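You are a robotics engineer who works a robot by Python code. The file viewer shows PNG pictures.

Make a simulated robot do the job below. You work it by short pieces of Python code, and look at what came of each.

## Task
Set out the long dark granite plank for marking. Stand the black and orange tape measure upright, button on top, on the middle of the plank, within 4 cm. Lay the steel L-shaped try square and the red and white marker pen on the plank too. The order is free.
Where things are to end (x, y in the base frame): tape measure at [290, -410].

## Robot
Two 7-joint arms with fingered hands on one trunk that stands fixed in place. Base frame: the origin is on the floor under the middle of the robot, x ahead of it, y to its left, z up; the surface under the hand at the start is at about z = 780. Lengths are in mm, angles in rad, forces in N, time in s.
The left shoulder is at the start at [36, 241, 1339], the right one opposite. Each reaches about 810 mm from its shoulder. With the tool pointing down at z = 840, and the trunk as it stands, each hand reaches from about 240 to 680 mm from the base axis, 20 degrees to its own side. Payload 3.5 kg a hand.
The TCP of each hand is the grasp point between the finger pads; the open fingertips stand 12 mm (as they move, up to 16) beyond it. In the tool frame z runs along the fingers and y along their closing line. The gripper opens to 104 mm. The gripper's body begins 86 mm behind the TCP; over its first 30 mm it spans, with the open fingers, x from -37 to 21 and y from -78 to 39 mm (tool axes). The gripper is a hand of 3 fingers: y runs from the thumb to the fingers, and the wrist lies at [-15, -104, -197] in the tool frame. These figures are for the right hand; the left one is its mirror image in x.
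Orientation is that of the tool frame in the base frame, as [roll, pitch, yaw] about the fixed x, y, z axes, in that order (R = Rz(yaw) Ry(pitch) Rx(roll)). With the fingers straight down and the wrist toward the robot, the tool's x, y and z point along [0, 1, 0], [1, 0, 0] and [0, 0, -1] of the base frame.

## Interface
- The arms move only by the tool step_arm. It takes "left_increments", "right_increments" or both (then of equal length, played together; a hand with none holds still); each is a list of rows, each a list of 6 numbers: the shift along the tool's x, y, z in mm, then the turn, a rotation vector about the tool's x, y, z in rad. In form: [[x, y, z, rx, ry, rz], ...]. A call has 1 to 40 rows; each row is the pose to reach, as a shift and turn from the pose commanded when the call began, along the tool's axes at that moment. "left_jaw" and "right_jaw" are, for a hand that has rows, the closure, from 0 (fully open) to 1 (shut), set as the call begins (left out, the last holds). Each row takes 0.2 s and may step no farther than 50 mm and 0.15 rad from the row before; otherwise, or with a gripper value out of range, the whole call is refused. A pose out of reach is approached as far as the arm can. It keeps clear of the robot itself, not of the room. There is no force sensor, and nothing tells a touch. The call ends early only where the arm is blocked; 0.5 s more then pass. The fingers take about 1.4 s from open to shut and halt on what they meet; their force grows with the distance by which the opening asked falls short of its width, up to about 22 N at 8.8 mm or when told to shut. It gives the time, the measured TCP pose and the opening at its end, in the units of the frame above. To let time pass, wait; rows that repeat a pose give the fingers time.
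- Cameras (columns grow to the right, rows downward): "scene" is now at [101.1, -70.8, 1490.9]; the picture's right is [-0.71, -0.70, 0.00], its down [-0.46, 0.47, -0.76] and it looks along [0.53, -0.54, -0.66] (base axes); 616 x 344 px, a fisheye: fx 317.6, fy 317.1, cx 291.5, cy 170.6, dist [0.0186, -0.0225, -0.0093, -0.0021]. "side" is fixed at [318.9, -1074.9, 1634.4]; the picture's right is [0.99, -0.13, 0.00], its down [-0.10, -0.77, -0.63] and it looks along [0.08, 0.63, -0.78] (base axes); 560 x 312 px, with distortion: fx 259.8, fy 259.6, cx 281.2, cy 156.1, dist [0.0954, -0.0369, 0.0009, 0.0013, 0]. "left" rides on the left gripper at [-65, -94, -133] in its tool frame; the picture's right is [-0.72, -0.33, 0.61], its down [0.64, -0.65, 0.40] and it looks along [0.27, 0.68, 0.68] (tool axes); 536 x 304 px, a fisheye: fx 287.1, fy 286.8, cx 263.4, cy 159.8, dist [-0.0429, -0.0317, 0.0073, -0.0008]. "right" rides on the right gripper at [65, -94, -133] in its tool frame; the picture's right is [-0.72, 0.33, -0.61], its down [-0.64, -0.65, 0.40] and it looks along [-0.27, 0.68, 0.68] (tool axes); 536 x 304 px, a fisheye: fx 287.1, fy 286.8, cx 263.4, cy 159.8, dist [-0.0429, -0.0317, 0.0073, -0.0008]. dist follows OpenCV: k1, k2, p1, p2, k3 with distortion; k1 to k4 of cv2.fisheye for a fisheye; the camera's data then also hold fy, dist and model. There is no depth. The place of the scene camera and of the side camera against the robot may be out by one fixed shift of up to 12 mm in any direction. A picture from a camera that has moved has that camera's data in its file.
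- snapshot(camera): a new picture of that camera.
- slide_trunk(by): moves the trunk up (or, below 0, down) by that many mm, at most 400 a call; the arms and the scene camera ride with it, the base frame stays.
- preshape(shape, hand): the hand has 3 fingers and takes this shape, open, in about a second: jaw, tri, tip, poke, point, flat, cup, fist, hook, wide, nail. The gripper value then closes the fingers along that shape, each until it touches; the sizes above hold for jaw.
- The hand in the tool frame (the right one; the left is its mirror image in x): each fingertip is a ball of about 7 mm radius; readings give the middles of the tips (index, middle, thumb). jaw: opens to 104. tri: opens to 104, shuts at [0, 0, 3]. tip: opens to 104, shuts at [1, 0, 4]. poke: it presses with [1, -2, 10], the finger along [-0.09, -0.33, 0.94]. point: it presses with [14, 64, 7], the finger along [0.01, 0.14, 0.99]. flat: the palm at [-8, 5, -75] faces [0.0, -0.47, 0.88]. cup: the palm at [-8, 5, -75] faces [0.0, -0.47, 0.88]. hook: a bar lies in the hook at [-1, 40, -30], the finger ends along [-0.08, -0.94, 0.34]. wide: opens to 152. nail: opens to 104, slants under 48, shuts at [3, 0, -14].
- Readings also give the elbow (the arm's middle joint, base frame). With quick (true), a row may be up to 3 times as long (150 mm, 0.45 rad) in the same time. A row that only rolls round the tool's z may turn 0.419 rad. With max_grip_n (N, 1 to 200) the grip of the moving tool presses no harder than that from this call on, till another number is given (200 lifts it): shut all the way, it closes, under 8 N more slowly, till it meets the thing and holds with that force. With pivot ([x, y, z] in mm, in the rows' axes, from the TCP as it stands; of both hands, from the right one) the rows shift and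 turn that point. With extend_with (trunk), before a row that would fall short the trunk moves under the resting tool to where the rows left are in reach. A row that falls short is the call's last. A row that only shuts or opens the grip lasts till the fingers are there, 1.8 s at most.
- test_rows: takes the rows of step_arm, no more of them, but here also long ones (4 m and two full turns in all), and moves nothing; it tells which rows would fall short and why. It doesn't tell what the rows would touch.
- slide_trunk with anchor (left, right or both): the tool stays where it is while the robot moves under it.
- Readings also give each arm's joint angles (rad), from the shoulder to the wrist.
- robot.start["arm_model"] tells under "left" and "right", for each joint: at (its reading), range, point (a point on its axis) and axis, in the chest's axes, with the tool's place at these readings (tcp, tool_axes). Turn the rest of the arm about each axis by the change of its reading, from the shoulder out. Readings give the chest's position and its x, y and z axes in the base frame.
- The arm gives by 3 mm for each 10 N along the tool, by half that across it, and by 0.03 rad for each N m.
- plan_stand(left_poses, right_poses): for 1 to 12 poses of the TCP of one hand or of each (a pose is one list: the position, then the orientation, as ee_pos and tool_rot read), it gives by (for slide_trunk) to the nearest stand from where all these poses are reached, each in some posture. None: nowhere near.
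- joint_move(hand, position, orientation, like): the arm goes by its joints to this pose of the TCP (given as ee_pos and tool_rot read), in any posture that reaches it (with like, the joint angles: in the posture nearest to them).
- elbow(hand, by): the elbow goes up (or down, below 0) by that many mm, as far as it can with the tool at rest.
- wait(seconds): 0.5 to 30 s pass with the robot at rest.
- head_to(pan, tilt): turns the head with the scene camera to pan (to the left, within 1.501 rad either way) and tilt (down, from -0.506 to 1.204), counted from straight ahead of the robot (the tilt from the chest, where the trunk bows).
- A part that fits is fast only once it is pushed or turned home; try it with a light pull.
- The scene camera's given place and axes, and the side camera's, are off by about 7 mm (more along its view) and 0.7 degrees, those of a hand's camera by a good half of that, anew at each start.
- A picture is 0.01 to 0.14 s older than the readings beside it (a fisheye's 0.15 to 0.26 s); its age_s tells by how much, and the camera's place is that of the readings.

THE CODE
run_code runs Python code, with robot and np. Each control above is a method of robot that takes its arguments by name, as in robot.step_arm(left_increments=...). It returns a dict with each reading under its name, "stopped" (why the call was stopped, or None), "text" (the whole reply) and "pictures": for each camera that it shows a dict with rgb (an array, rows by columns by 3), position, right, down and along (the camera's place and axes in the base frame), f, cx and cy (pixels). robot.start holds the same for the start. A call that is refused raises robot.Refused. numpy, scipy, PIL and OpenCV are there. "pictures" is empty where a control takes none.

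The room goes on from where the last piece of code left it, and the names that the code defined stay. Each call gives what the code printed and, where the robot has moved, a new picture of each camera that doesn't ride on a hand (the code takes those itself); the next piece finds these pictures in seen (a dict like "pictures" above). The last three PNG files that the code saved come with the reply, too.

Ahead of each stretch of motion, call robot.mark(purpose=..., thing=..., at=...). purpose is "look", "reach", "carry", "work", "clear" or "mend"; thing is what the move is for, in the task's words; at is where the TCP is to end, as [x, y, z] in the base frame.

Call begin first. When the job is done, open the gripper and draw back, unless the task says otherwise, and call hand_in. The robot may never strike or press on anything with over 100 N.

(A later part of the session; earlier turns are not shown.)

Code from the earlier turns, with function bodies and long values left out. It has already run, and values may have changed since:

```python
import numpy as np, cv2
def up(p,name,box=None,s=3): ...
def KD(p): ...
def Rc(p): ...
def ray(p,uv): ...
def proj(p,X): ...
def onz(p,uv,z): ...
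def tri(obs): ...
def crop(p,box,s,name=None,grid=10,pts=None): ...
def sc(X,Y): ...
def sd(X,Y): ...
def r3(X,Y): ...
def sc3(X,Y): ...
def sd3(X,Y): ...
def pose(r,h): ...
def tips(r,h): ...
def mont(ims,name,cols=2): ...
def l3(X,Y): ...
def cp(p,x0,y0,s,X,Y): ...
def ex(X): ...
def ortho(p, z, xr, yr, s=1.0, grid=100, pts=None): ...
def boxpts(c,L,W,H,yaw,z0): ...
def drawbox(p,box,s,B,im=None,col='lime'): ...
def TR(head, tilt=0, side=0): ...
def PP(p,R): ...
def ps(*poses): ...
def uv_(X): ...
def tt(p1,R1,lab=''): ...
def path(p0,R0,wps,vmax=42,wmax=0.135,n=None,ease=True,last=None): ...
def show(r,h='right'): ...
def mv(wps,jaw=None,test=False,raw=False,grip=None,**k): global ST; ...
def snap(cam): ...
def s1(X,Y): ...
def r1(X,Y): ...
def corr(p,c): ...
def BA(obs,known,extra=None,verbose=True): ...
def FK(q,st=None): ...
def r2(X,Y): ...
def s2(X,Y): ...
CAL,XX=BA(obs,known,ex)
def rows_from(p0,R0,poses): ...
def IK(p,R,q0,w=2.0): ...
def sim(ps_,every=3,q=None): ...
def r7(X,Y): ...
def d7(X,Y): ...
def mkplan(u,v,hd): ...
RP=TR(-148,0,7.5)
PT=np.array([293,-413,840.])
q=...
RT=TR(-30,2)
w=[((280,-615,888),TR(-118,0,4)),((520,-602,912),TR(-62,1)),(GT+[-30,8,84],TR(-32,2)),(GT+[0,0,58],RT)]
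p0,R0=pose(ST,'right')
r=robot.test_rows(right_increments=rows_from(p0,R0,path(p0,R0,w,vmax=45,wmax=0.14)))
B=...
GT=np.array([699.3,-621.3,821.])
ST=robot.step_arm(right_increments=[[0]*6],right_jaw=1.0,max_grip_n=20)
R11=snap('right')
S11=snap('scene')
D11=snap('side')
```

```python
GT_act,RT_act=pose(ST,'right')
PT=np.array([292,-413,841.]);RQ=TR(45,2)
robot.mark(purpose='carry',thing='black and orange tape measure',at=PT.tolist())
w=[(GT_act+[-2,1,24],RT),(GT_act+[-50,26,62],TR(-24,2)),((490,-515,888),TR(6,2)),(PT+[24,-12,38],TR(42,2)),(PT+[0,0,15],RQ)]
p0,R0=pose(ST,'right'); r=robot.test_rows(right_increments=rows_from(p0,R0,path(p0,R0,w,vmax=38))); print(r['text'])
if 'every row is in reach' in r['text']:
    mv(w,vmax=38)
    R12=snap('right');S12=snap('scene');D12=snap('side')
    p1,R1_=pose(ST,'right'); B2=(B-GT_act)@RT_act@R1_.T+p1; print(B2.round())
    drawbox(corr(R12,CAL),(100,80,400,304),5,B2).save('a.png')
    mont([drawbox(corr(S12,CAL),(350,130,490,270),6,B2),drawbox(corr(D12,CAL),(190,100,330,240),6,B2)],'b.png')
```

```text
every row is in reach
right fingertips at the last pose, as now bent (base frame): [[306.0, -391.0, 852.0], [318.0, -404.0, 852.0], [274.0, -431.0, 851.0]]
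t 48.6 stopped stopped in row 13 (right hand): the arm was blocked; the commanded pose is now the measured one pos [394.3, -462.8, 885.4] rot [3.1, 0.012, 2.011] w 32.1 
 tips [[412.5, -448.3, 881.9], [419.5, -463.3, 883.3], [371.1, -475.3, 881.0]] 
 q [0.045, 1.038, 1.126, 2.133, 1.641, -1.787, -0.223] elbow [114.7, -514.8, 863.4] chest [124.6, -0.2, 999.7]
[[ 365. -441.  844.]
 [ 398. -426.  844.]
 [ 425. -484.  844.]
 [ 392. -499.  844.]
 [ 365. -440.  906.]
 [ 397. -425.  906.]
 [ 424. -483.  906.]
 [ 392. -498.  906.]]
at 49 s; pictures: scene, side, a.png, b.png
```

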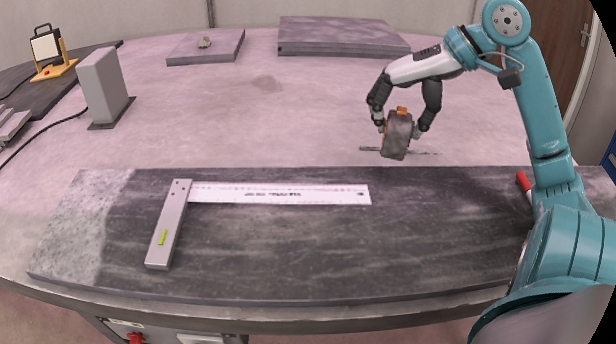

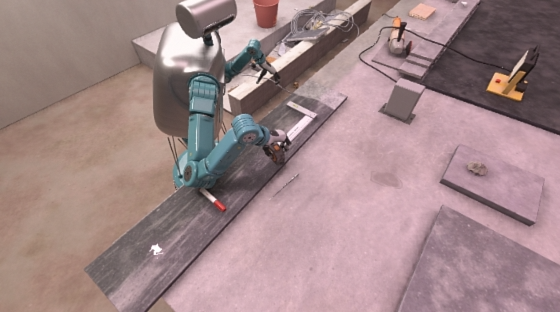

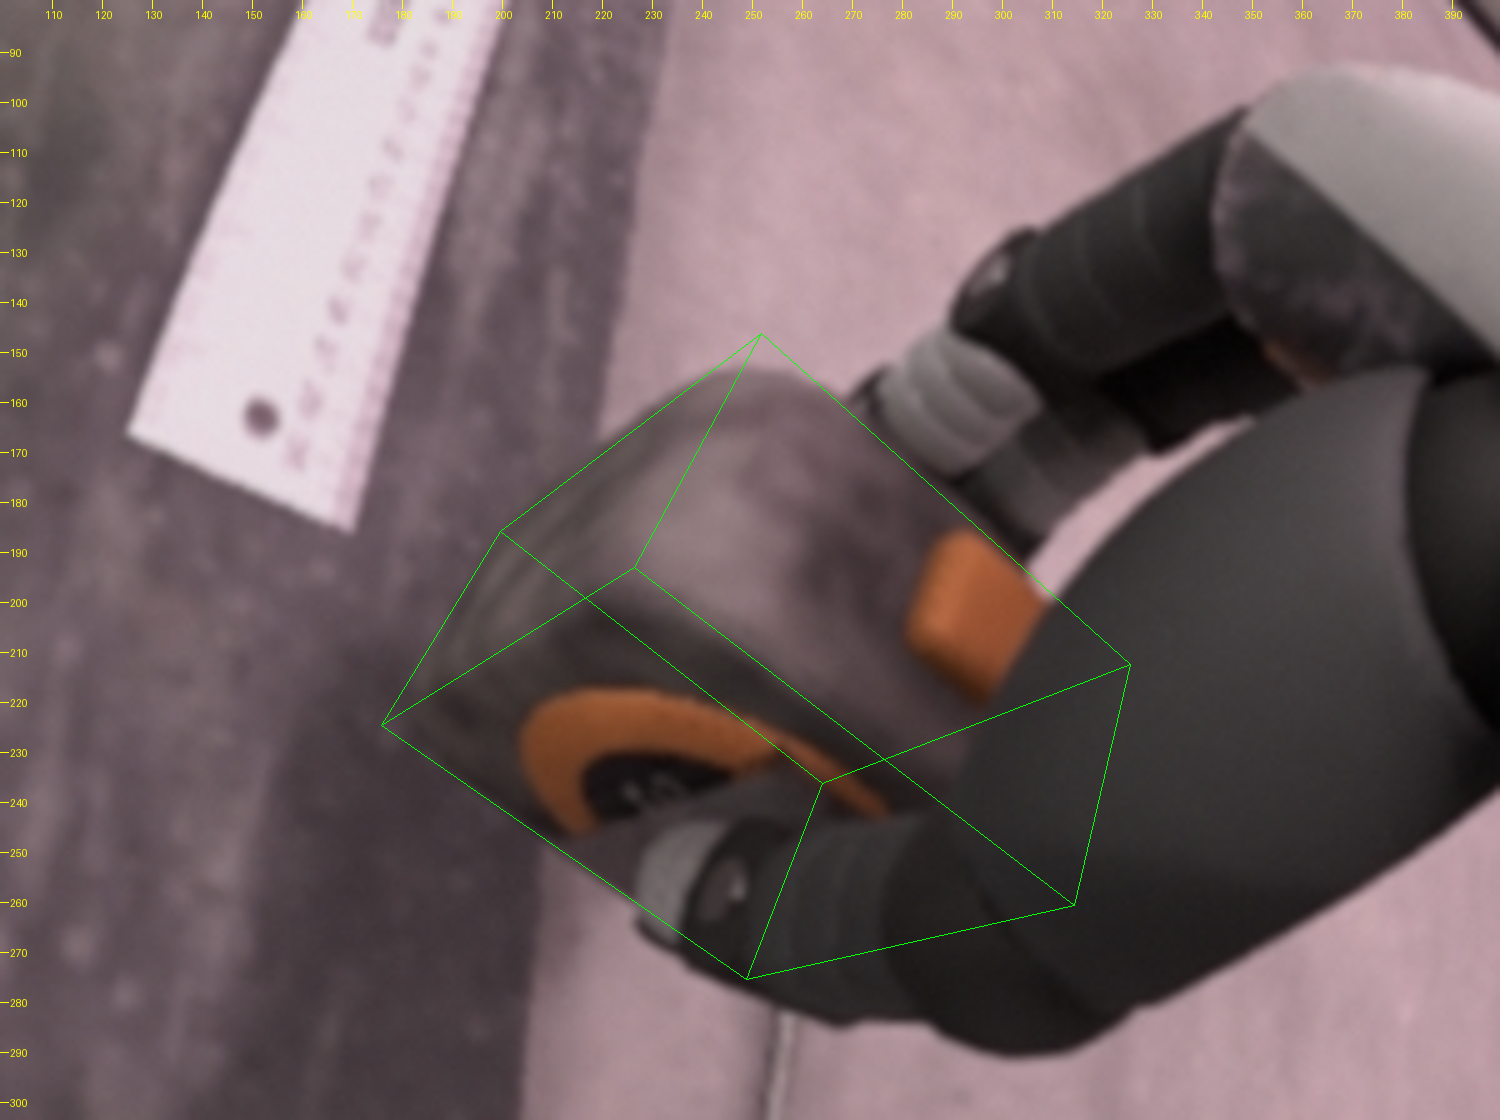

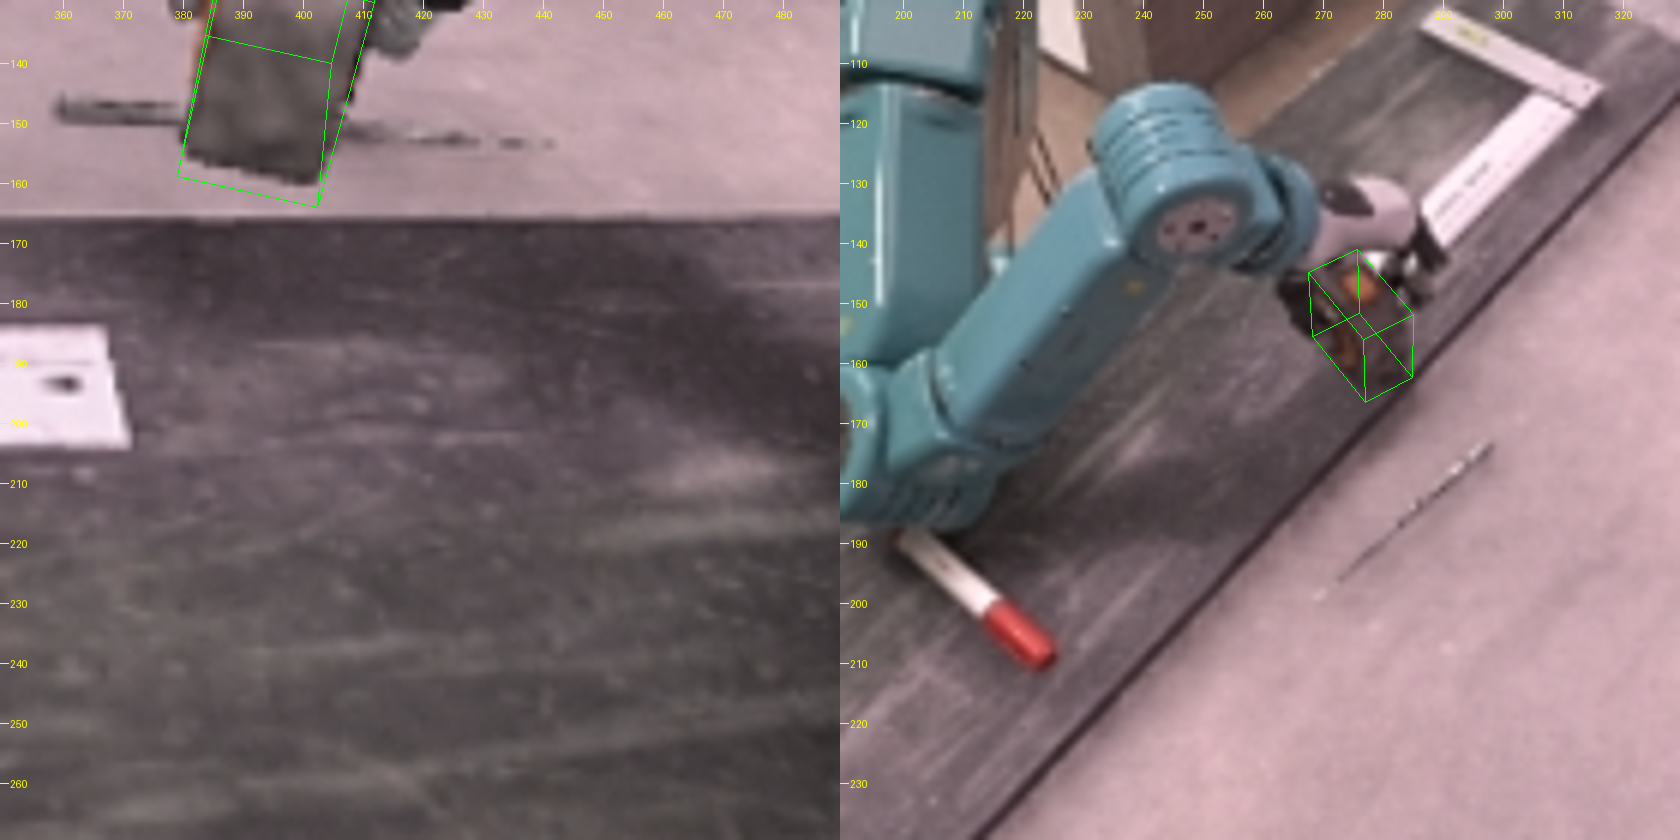

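```python
print(ST['text'])
mont([ortho(corr(D11,CAL),805,(-250,850),(-950,100),0.75),ortho(corr(D12,CAL),805,(-250,850),(-950,100),0.75)],'a.png')
mont([crop(D11,(160,140,260,240),8),crop(D12,(160,140,260,240),8)],'b.png')
a=cv2.cvtColor(D11['rgb'],cv2.COLOR_RGB2GRAY).astype(np.float32);b=cv2.cvtColor(D12['rgb'],cv2.COLOR_RGB2GRAY).astype(np.float32)
for nm,(x0,y0,x1,y1) in {'plank right end':(70,225,180,310),'plank left end':(305,80,360,125)}.items(): print(nm,cv2.phaseCorrelate(a[y0:y1,x0:x1].copy(),b[y0:y1,x0:x1].copy()))
print(FK(ST['right_joint angles'])[2].round())
```

```text
clock: 48.6
left_ee_pos: [423.0, 243.4, 685.1]
left_tool_rot: [-2.947, 0.003, 1.569]
left_grip_width: 103.6
left_shape: jaw
left_fingertips: [[-5.8, 58.0, 2.7], [10.8, 58.4, 4.0], [-0.3, -59.1, 1.4]]
left_joint angles: [0.353, 0.342, -0.061, 2.51, 0.311, -1.997, 0.346]
left_elbow: [171.8, 341.9, 710.7]
right_ee_pos: [394.3, -462.8, 885.4]
right_tool_rot: [3.1, 0.012, 2.011]
right_grip_width: 32.1
right_shape: jaw
right_fingertips: [[5.4, 22.5, 4.4], [-11.2, 22.5, 3.2], [-1.4, -26.5, 3.3]]
right_joint angles: [0.045, 1.038, 1.126, 2.133, 1.641, -1.787, -0.223]
right_elbow: [114.7, -514.8, 863.4]
right joints allow a turn about the tool's z of: [1.396, -2.967]
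trunk travel left (down, up): [-95.0, 659.0]
chest position: [124.6, -0.2, 999.7]
chest axes: [[0.9378, 0.0001, -0.3471], [0.0, 1.0, 0.0003], [0.3471, -0.0003, 0.9378]]
head pan, tilt: [-0.791, 0.716]
stopped in row 13 (right hand): the arm was blocked; the commanded pose is now the measured one
plank right end ((-0.0028041103738871698, 0.010971707080237536), 1.0002177681746307)
plank left end ((-0.039543431935481266, 0.5487344923656572), 1.0024398060198183)
[[ 143. -174.  993.]
 [ 143. -241.  993.]
 [ 129. -319.  949.]
 [ 115. -514.  864.]
 [ 178. -535.  931.]
 [ 297. -522. 1077.]
 [ 328. -507. 1035.]]
at 49 s; pictures: a.png, b.png
```

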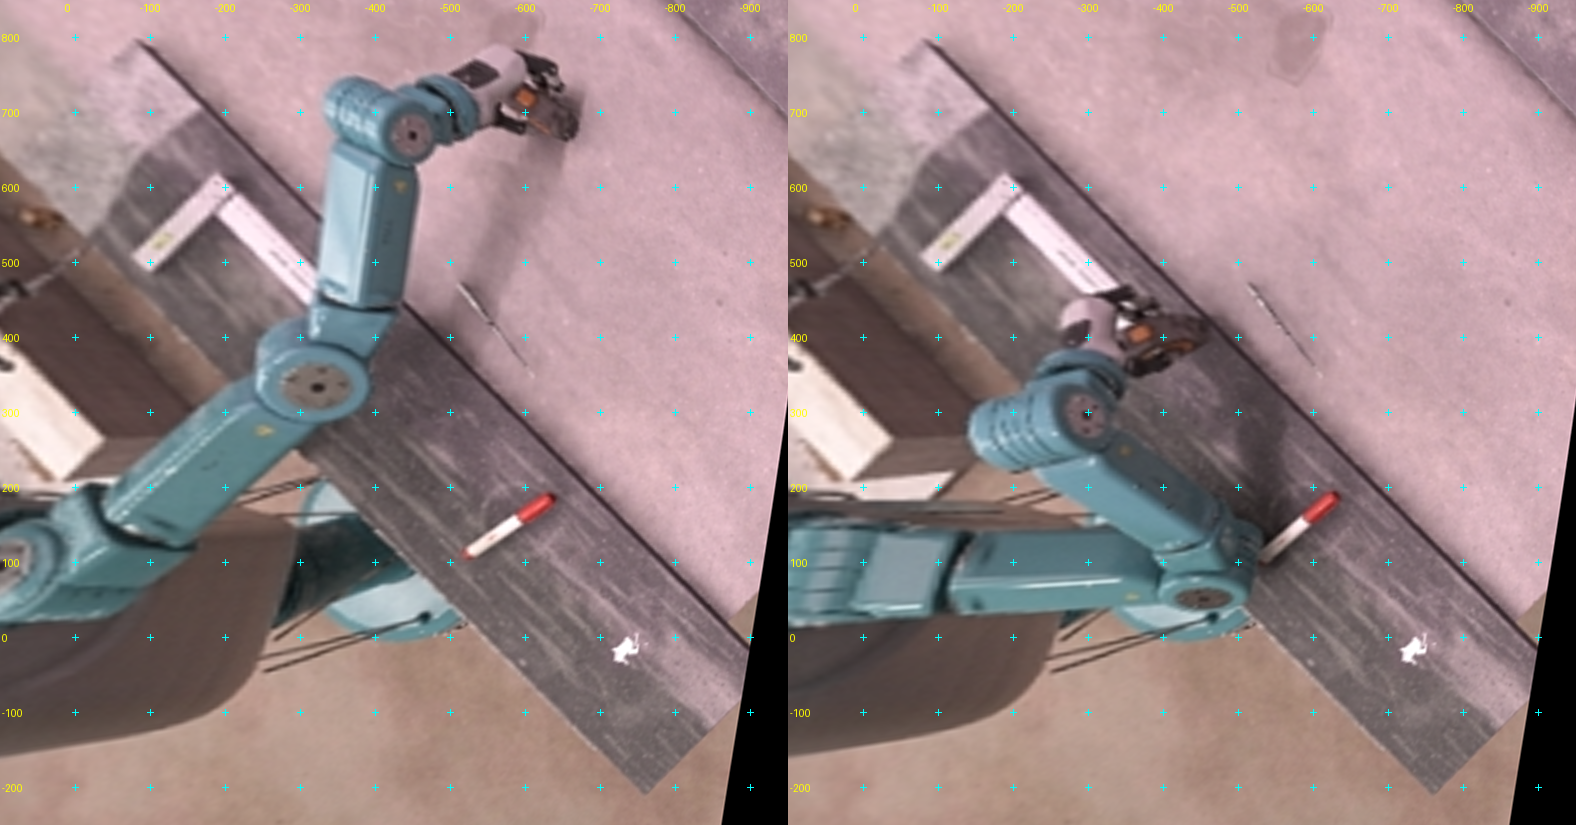

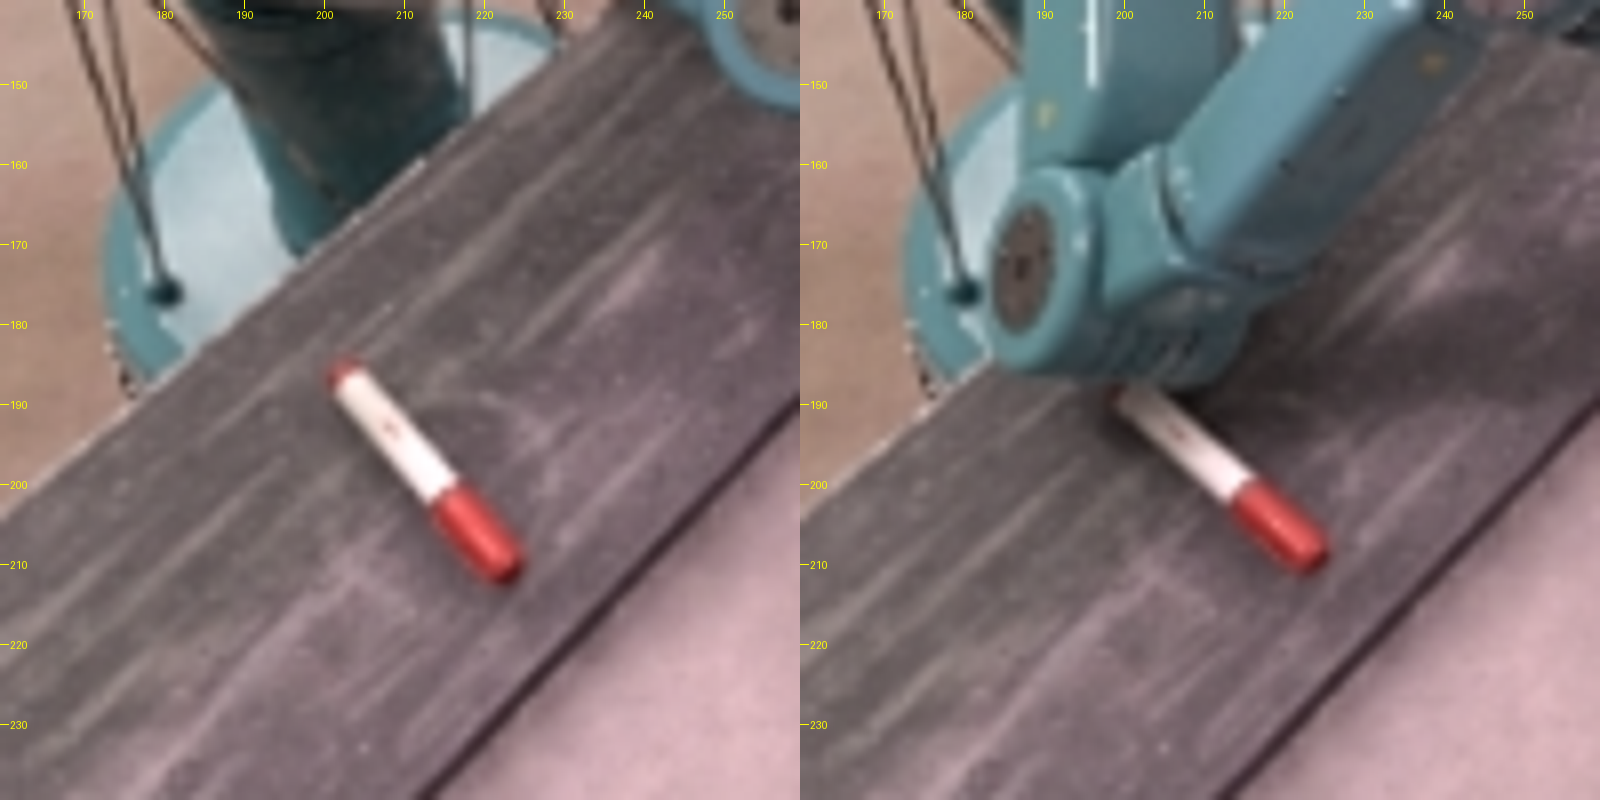

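```python
p1,R1_=pose(ST,'right')
robot.mark(purpose='mend',thing='black and orange tape measure',at=p1.round().tolist())
ST=robot.elbow(hand='right',by=60); show(ST)
if ST['right_elbow'][2]>895 and not ST['stopped']:
    ST=robot.slide_trunk(by=240,anchor='right'); show(ST); show(ST,'left')
```

```text
t 50.1 stopped None pos [394.3, -462.6, 885.9] rot [3.1, 0.012, 2.011] w 31.5 
 tips [[412.2, -447.6, 882.7], [419.5, -463.1, 883.8], [371.1, -475.1, 881.5]] 
 q [-0.497, 1.119, 1.435, 2.131, 1.773, -1.504, -0.26] elbow [65.9, -525.7, 922.0] chest [124.2, -0.0, 1000.1]
t 54.3 stopped None pos [394.7, -463.2, 885.2] rot [3.101, 0.012, 2.011] w 32.2 
 tips [[412.6, -448.2, 881.9], [419.8, -462.8, 883.3], [370.1, -474.1, 881.3]] 
 q [-0.548, 1.271, 0.337, 1.81, 1.55, -0.67, -0.483] elbow [30.9, -531.9, 1156.2] chest [37.0, -0.4, 1239.3]
t 54.3 stopped None pos [425.0, 244.1, 925.7] rot [-2.945, 0.003, 1.571] w 103.6 
 tips [[481.4, 238.3, 911.7], [481.5, 254.9, 910.3], [366.8, 243.8, 935.9]] 
 q [0.351, 0.374, -0.162, 2.182, 0.347, -1.89, 0.36] elbow [151.7, 345.3, 973.3] chest [37.0, -0.4, 1239.3]
at 54 s; pictures: scene, side
```

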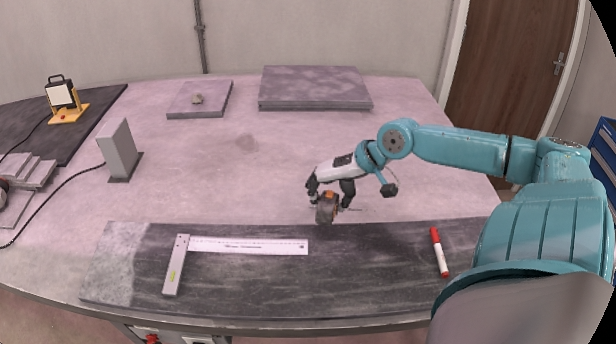

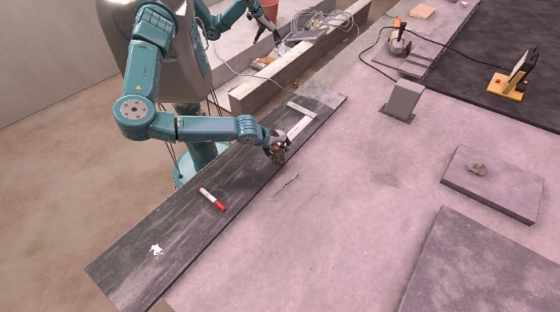

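```python
RQ=TR(25,2)
robot.mark(purpose='carry',thing='black and orange tape measure',at=PT.tolist())
w=[(PT+[22,-11,34],RQ),(PT+[0,0,14],RQ)]
p0,R0=pose(ST,'right'); r=robot.test_rows(right_increments=rows_from(p0,R0,path(p0,R0,w,vmax=34))); print(r['text'])
if 'every row is in reach' in r['text']:
    mv(w,vmax=34)
    R13=snap('right');S13=snap('scene');D13=snap('side')
    p1,R1_=pose(ST,'right'); B2=(B-GT_act)@RT_act@R1_.T+p1; print(B2.round())
    drawbox(corr(R13,CAL),(100,80,400,304),5,B2).save('a.png')
    mont([drawbox(corr(S13,CAL),(290,200,390,300),8,B2),drawbox(corr(D13,CAL),(200,110,300,210),8,B2)],'b.png')
```

```text
every row is in reach
right fingertips at the last pose, as now bent (base frame): [[309.0, -397.0, 851.0], [316.0, -413.0, 851.0], [266.0, -422.0, 851.0]]
t 55.9 stopped None pos [289.4, -412.7, 855.1] rot [3.104, -0.001, 2.011] w 32.2 
 tips [[307.2, -397.7, 851.9], [314.5, -412.3, 852.9], [264.8, -423.5, 851.3]] 
 q [-0.89, 0.923, 0.565, 2.129, 1.278, -0.702, -0.443] elbow [-73.1, -490.3, 1124.6] chest [36.2, 0.3, 1241.4]
[[ 260. -390.  814.]
 [ 293. -375.  814.]
 [ 320. -433.  814.]
 [ 287. -448.  814.]
 [ 260. -391.  876.]
 [ 293. -375.  876.]
 [ 320. -433.  876.]
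 [ 287. -449.  876.]]
at 56 s; pictures: scene, side, a.png, b.png
```

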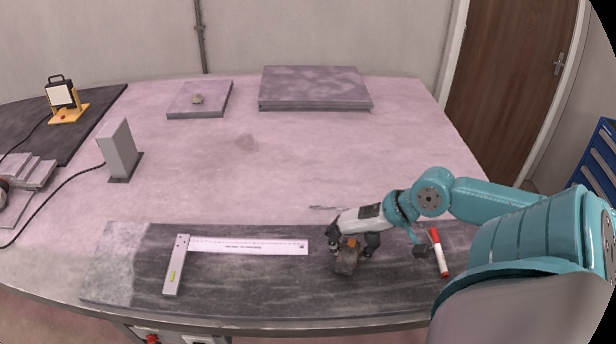

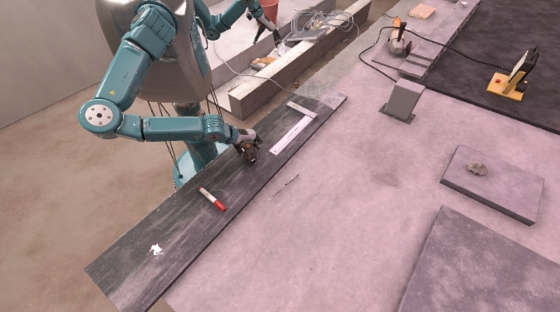

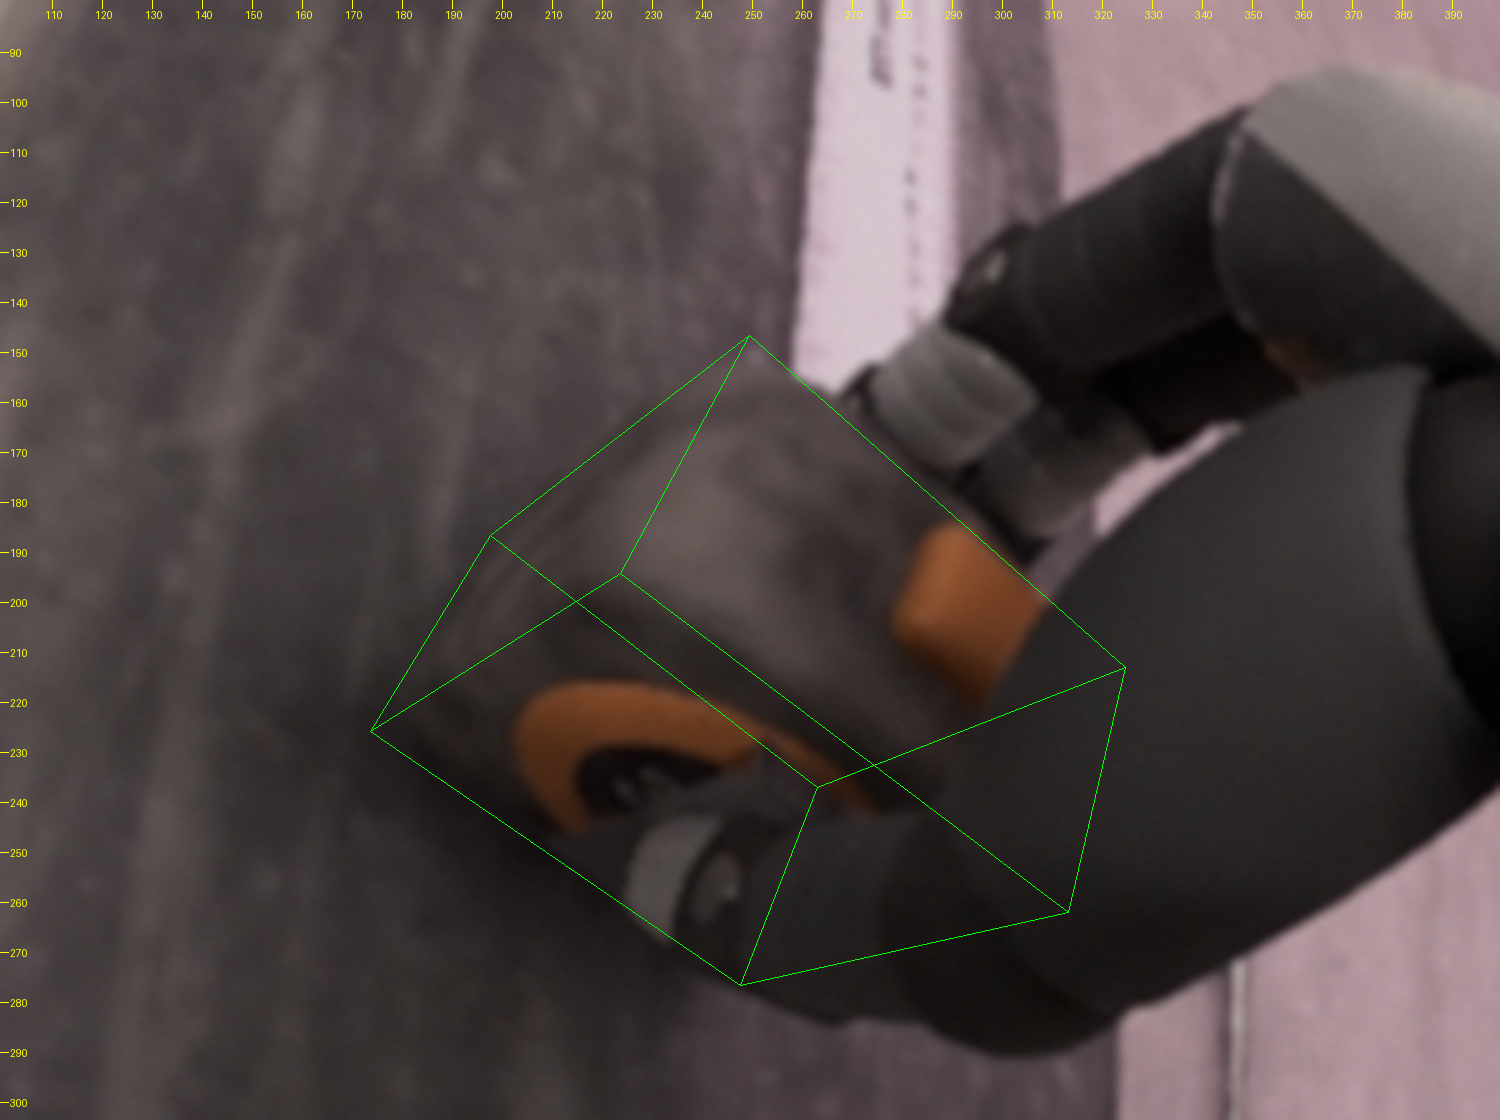

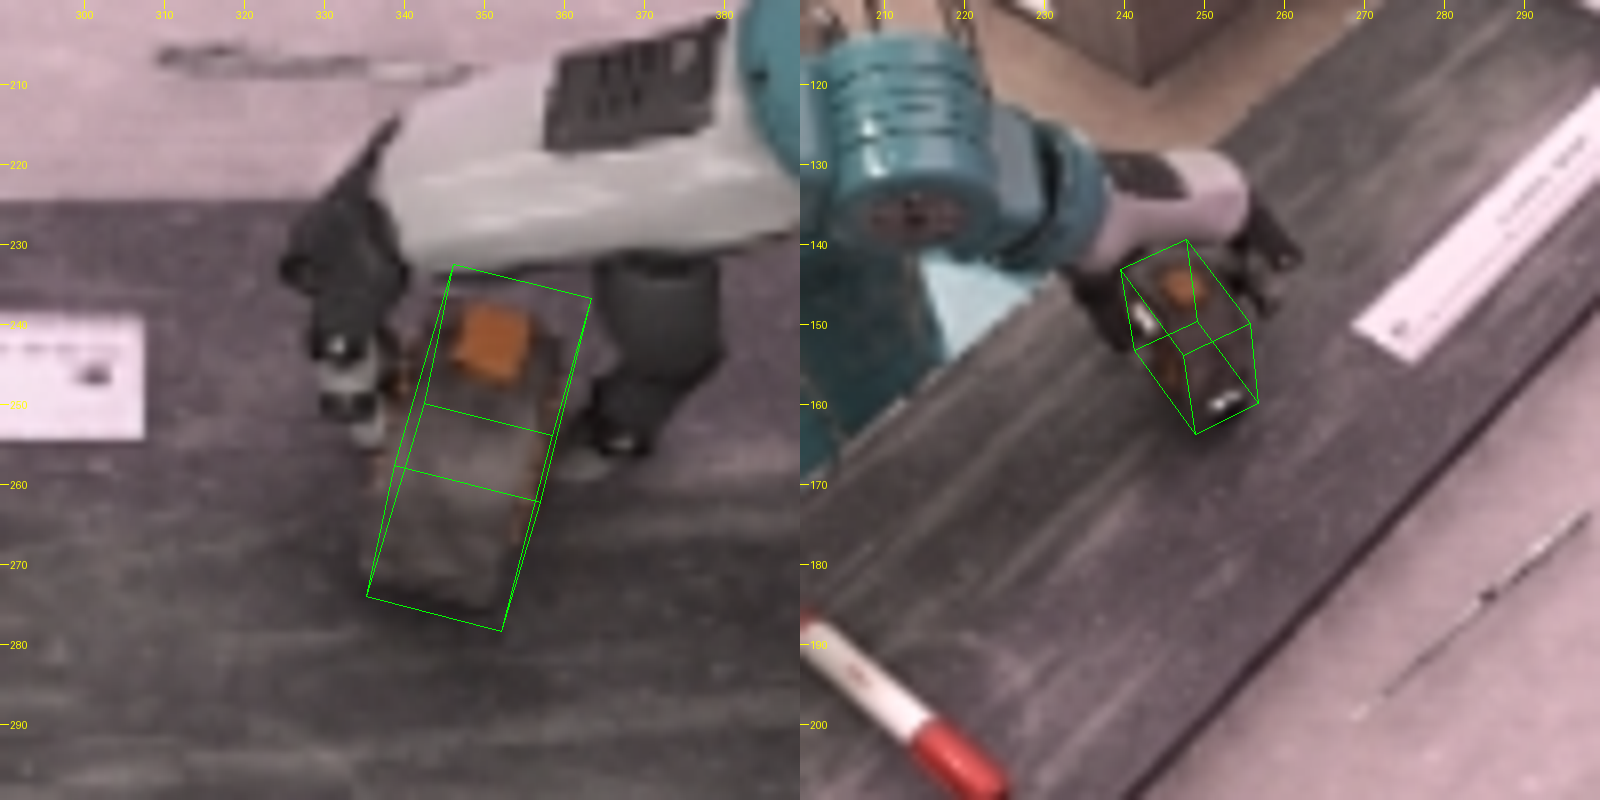

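```python
mv([(np.r_[291,-413,z],RQ) for z in (847,842,839.8)],raw=True)
robot.mark(purpose='clear',thing='black and orange tape measure',at=[291,-413,990])
if pose(ST,'right')[0][2]<843 and not ST['stopped']:
    ST=robot.step_arm(right_increments=[[0]*6],right_jaw=0.15); show(ST)
R14=snap('right');S14=snap('scene');D14=snap('side')
crop(R14,(100,80,400,304),5,'a.png',grid=50)
mont([crop(S14,(290,200,390,300),8),crop(D14,(200,110,300,210),8)],'b.png')
```

```text
t 56.9 stopped None pos [291.3, -412.5, 840.5] rot [3.105, -0.002, 2.004] w 32.4 
 tips [[309.2, -397.6, 837.2], [316.4, -412.2, 838.3], [266.6, -423.1, 836.7]] 
 q [-0.853, 0.927, 0.503, 2.093, 1.255, -0.672, -0.442] elbow [-67.1, -489.3, 1118.7] chest [36.0, 0.7, 1241.5]
t 58.5 stopped None pos [293.1, -412.1, 838.2] rot [3.105, -0.002, 2.004] w 89.6 
 tips [[338.2, -385.2, 835.8], [344.2, -400.6, 835.8], [245.5, -433.4, 833.7]] 
 q [-0.85, 0.927, 0.496, 2.089, 1.253, -0.667, -0.445] elbow [-67.1, -489.3, 1118.7] chest [36.2, 0.5, 1241.4]
at 59 s; pictures: scene, side, a.png, b.png
```

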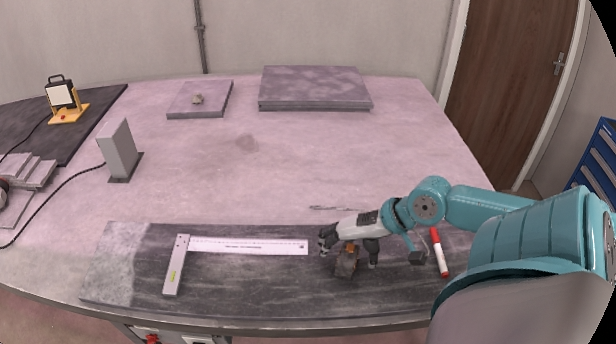

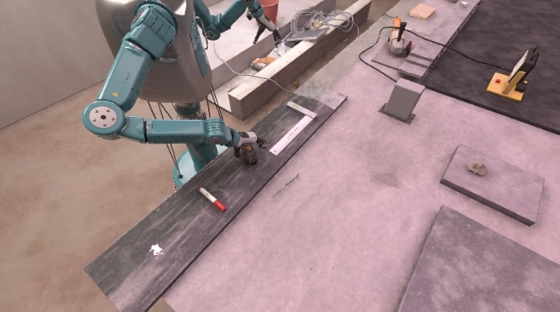

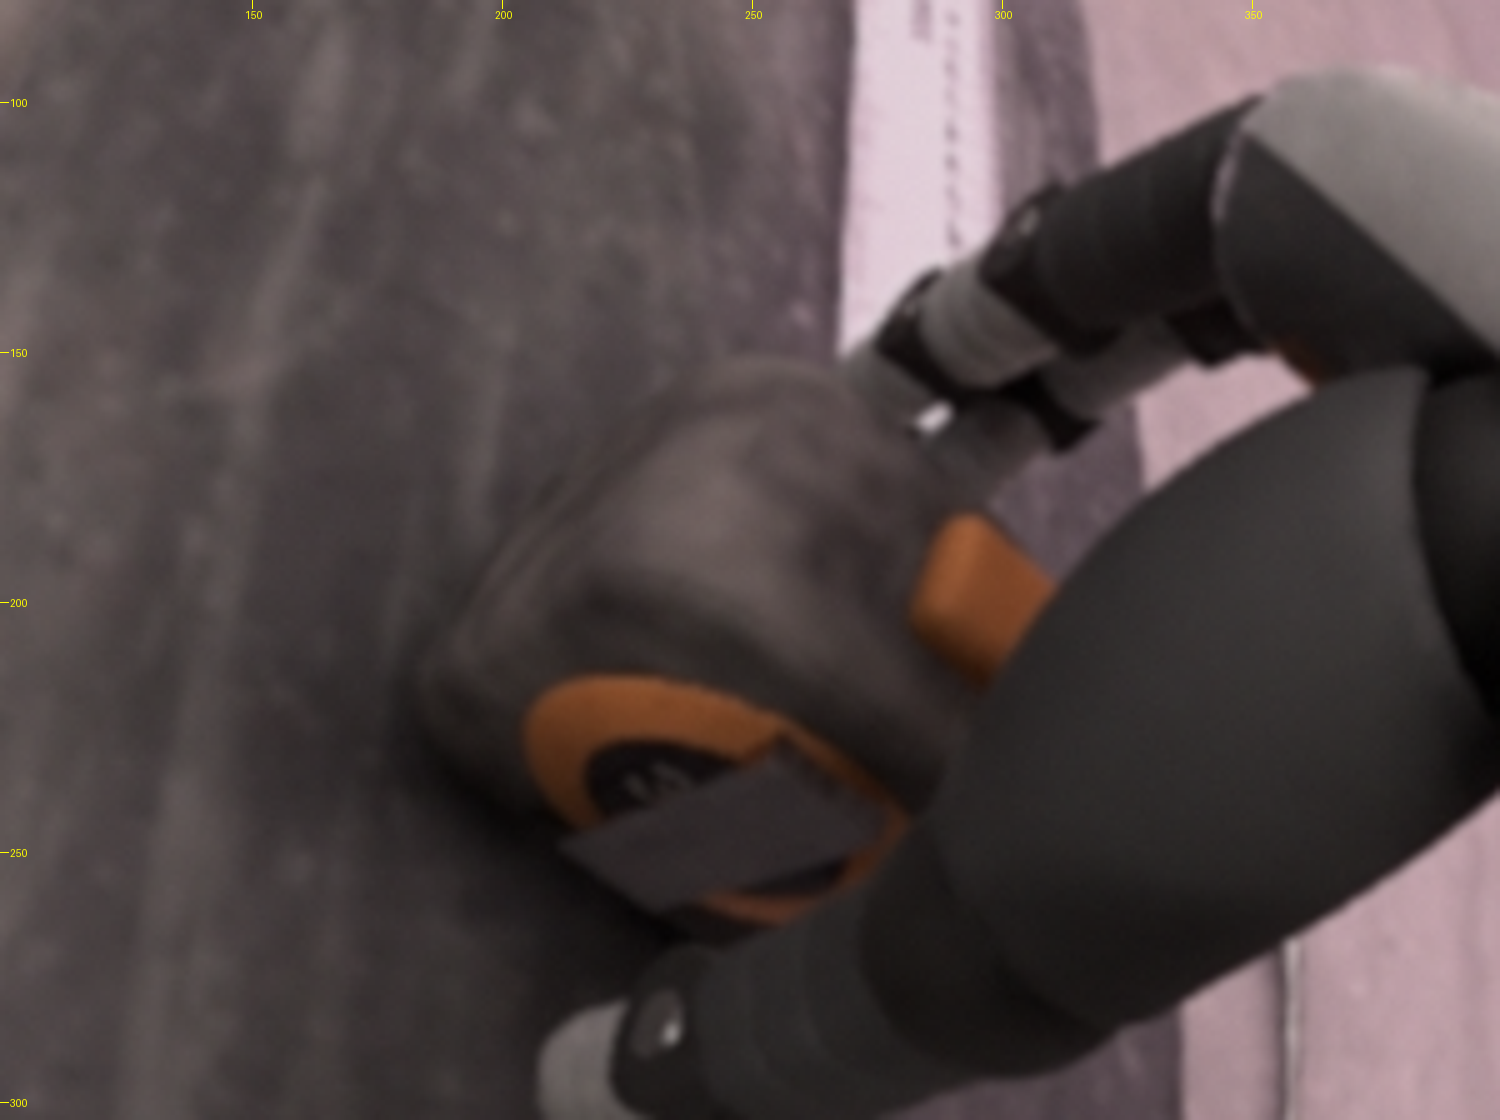

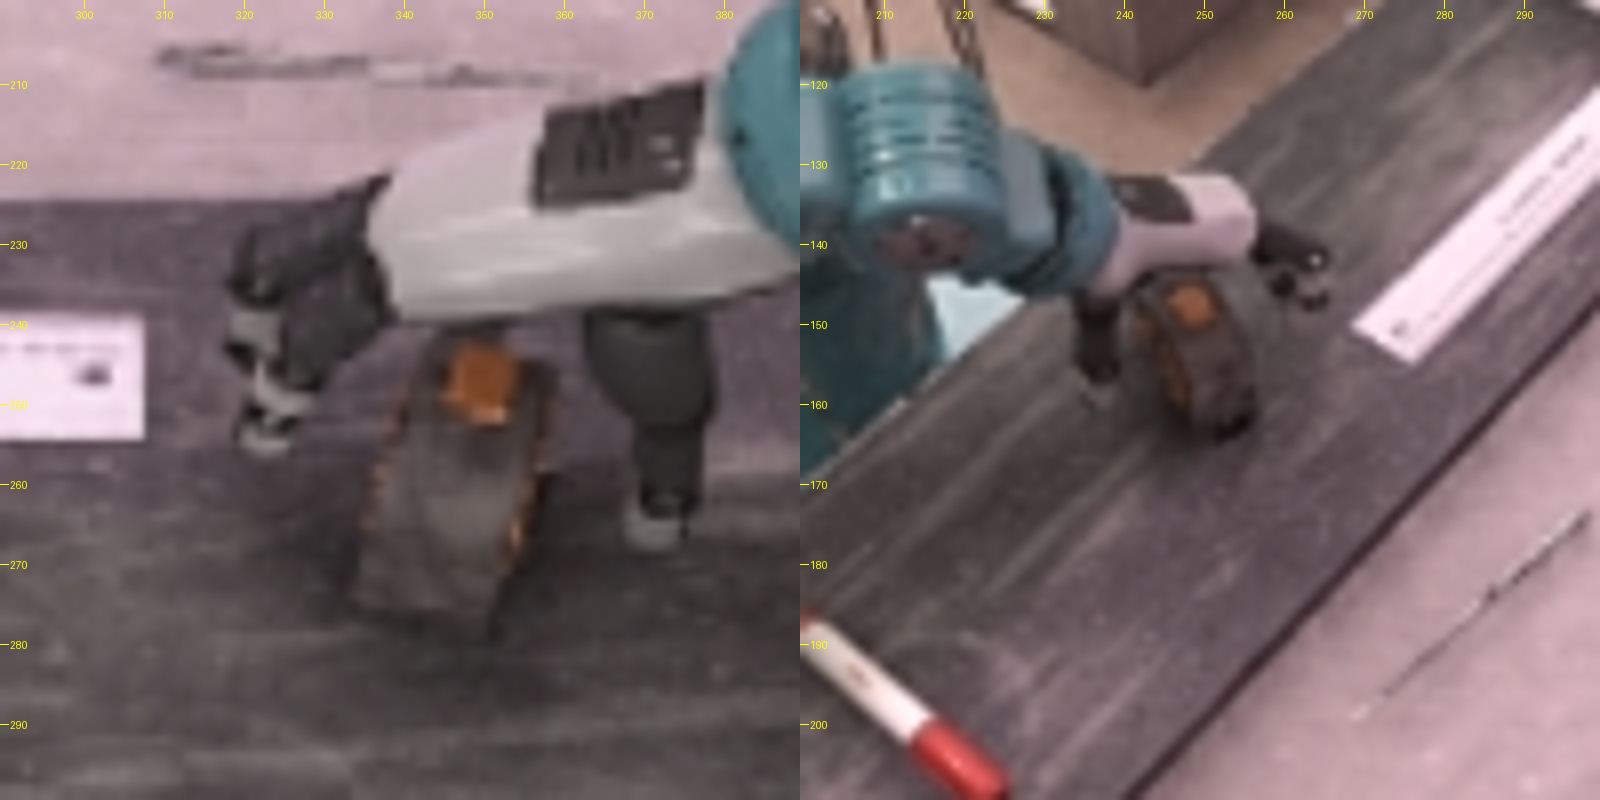

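```python
p0,R0=pose(ST,'right')
w=[(p0+[0,0,70],R0),(p0+[0,0,160],R0)]
r=robot.test_rows(right_increments=rows_from(p0,R0,path(p0,R0,w,vmax=38))); print(r['text'])
robot.mark(purpose='clear',thing='black and orange tape measure',at=(p0+[0,0,160]).round().tolist())
if 'every row is in reach' in r['text']: mv(w,vmax=38,jaw=0.0)
S15=snap('scene');D15=snap('side')
def orange(p,box):
    a=p['rgb'][box[1]:box[3],box[0]:box[2]].astype(float); m=(a[...,0]-a[...,2]>60)&(a[...,0]>120)
    n,l,st,c=cv2.connectedComponentsWithStats(m.astype(np.uint8)); k=1+np.argmax(st[1:,4]); return c[k]+box[:2]
try: print('button',tri([(corr(S15,CAL),orange(S15,(335,238,362,256))),(corr(D15,CAL),orange(D15,(243,142,256,153)))]))
except Exception as e: print(e)
up(S15,'a.png',s=3)
ortho(corr(D15,CAL),805,(-250,850),(-950,100),1.1,pts=[(290,-410)]).save('b.png')
```

```text
every row is in reach
right fingertips at the last pose, as now bent (base frame): [[338.0, -384.0, 997.0], [344.0, -400.0, 997.0], [246.0, -433.0, 995.0]]
t 60.1 stopped None pos [293.8, -412.8, 999.3] rot [3.105, -0.002, 2.004] w 101.0 
 tips [[345.0, -382.2, 999.9], [352.7, -398.2, 996.9], [240.8, -437.3, 995.2]] 
 q [-0.843, 0.892, 1.051, 2.353, 1.473, -1.171, -0.278] elbow [-75.0, -491.0, 1129.5] chest [35.5, 0.6, 1242.8]
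button (array([ 293. , -412.5,  870.5]), [0.7, 0.7])
at 60 s; pictures: scene, side, a.png, b.png
```

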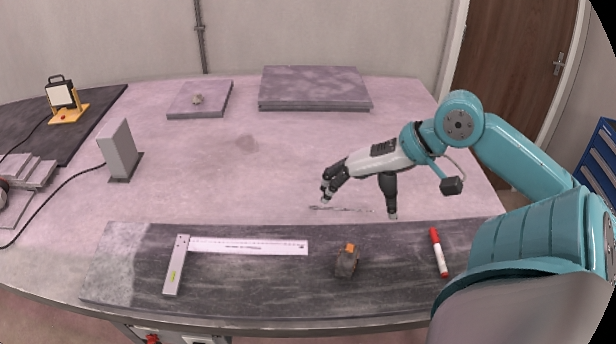

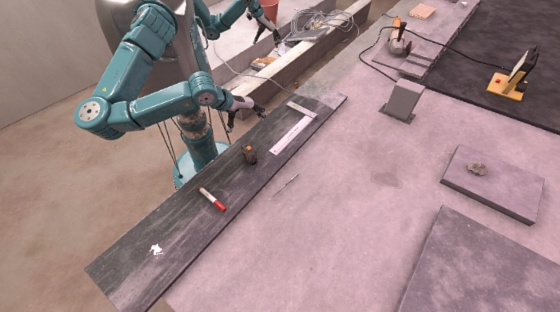

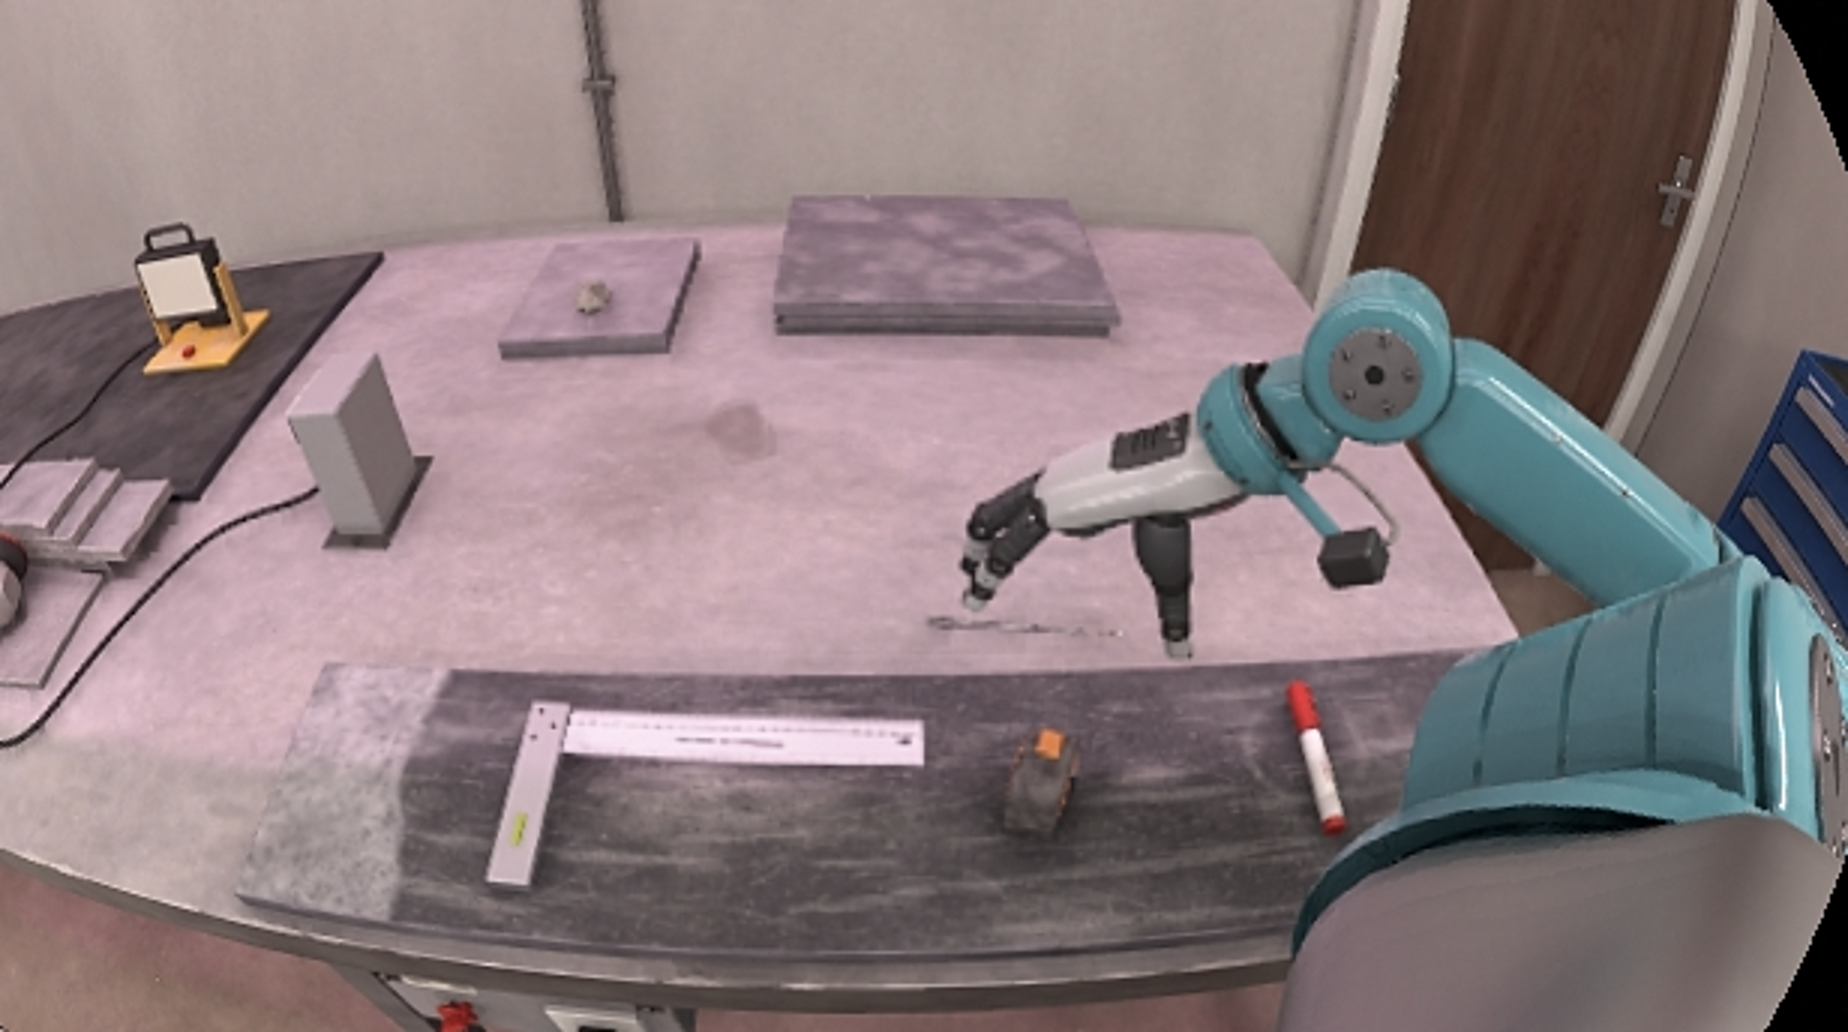

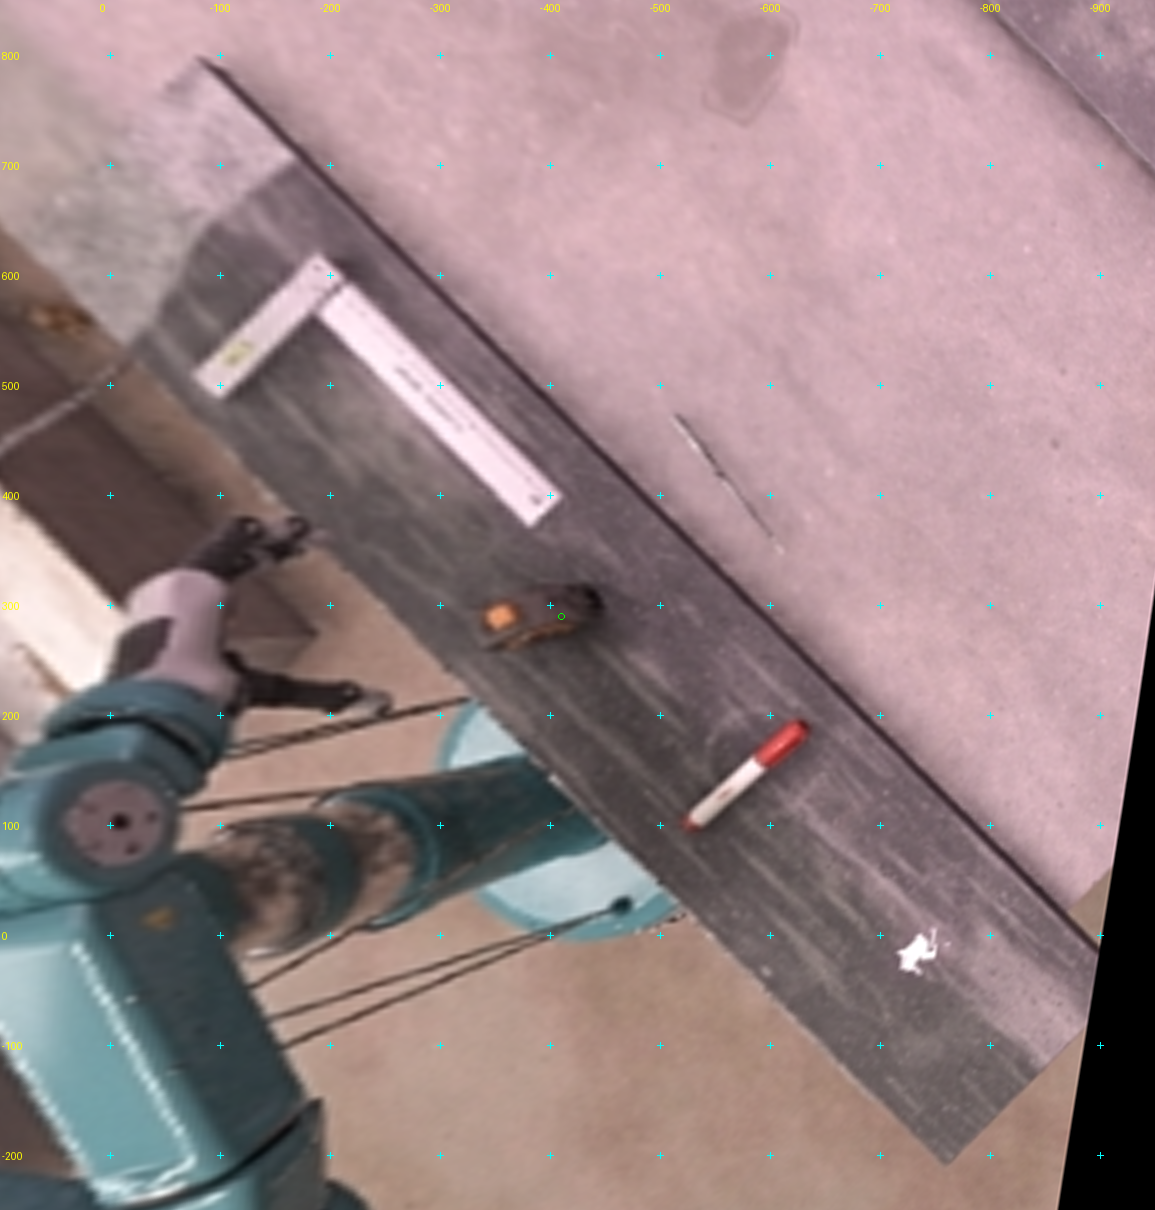

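Request:
hand_in()

```text
Handed in.
```

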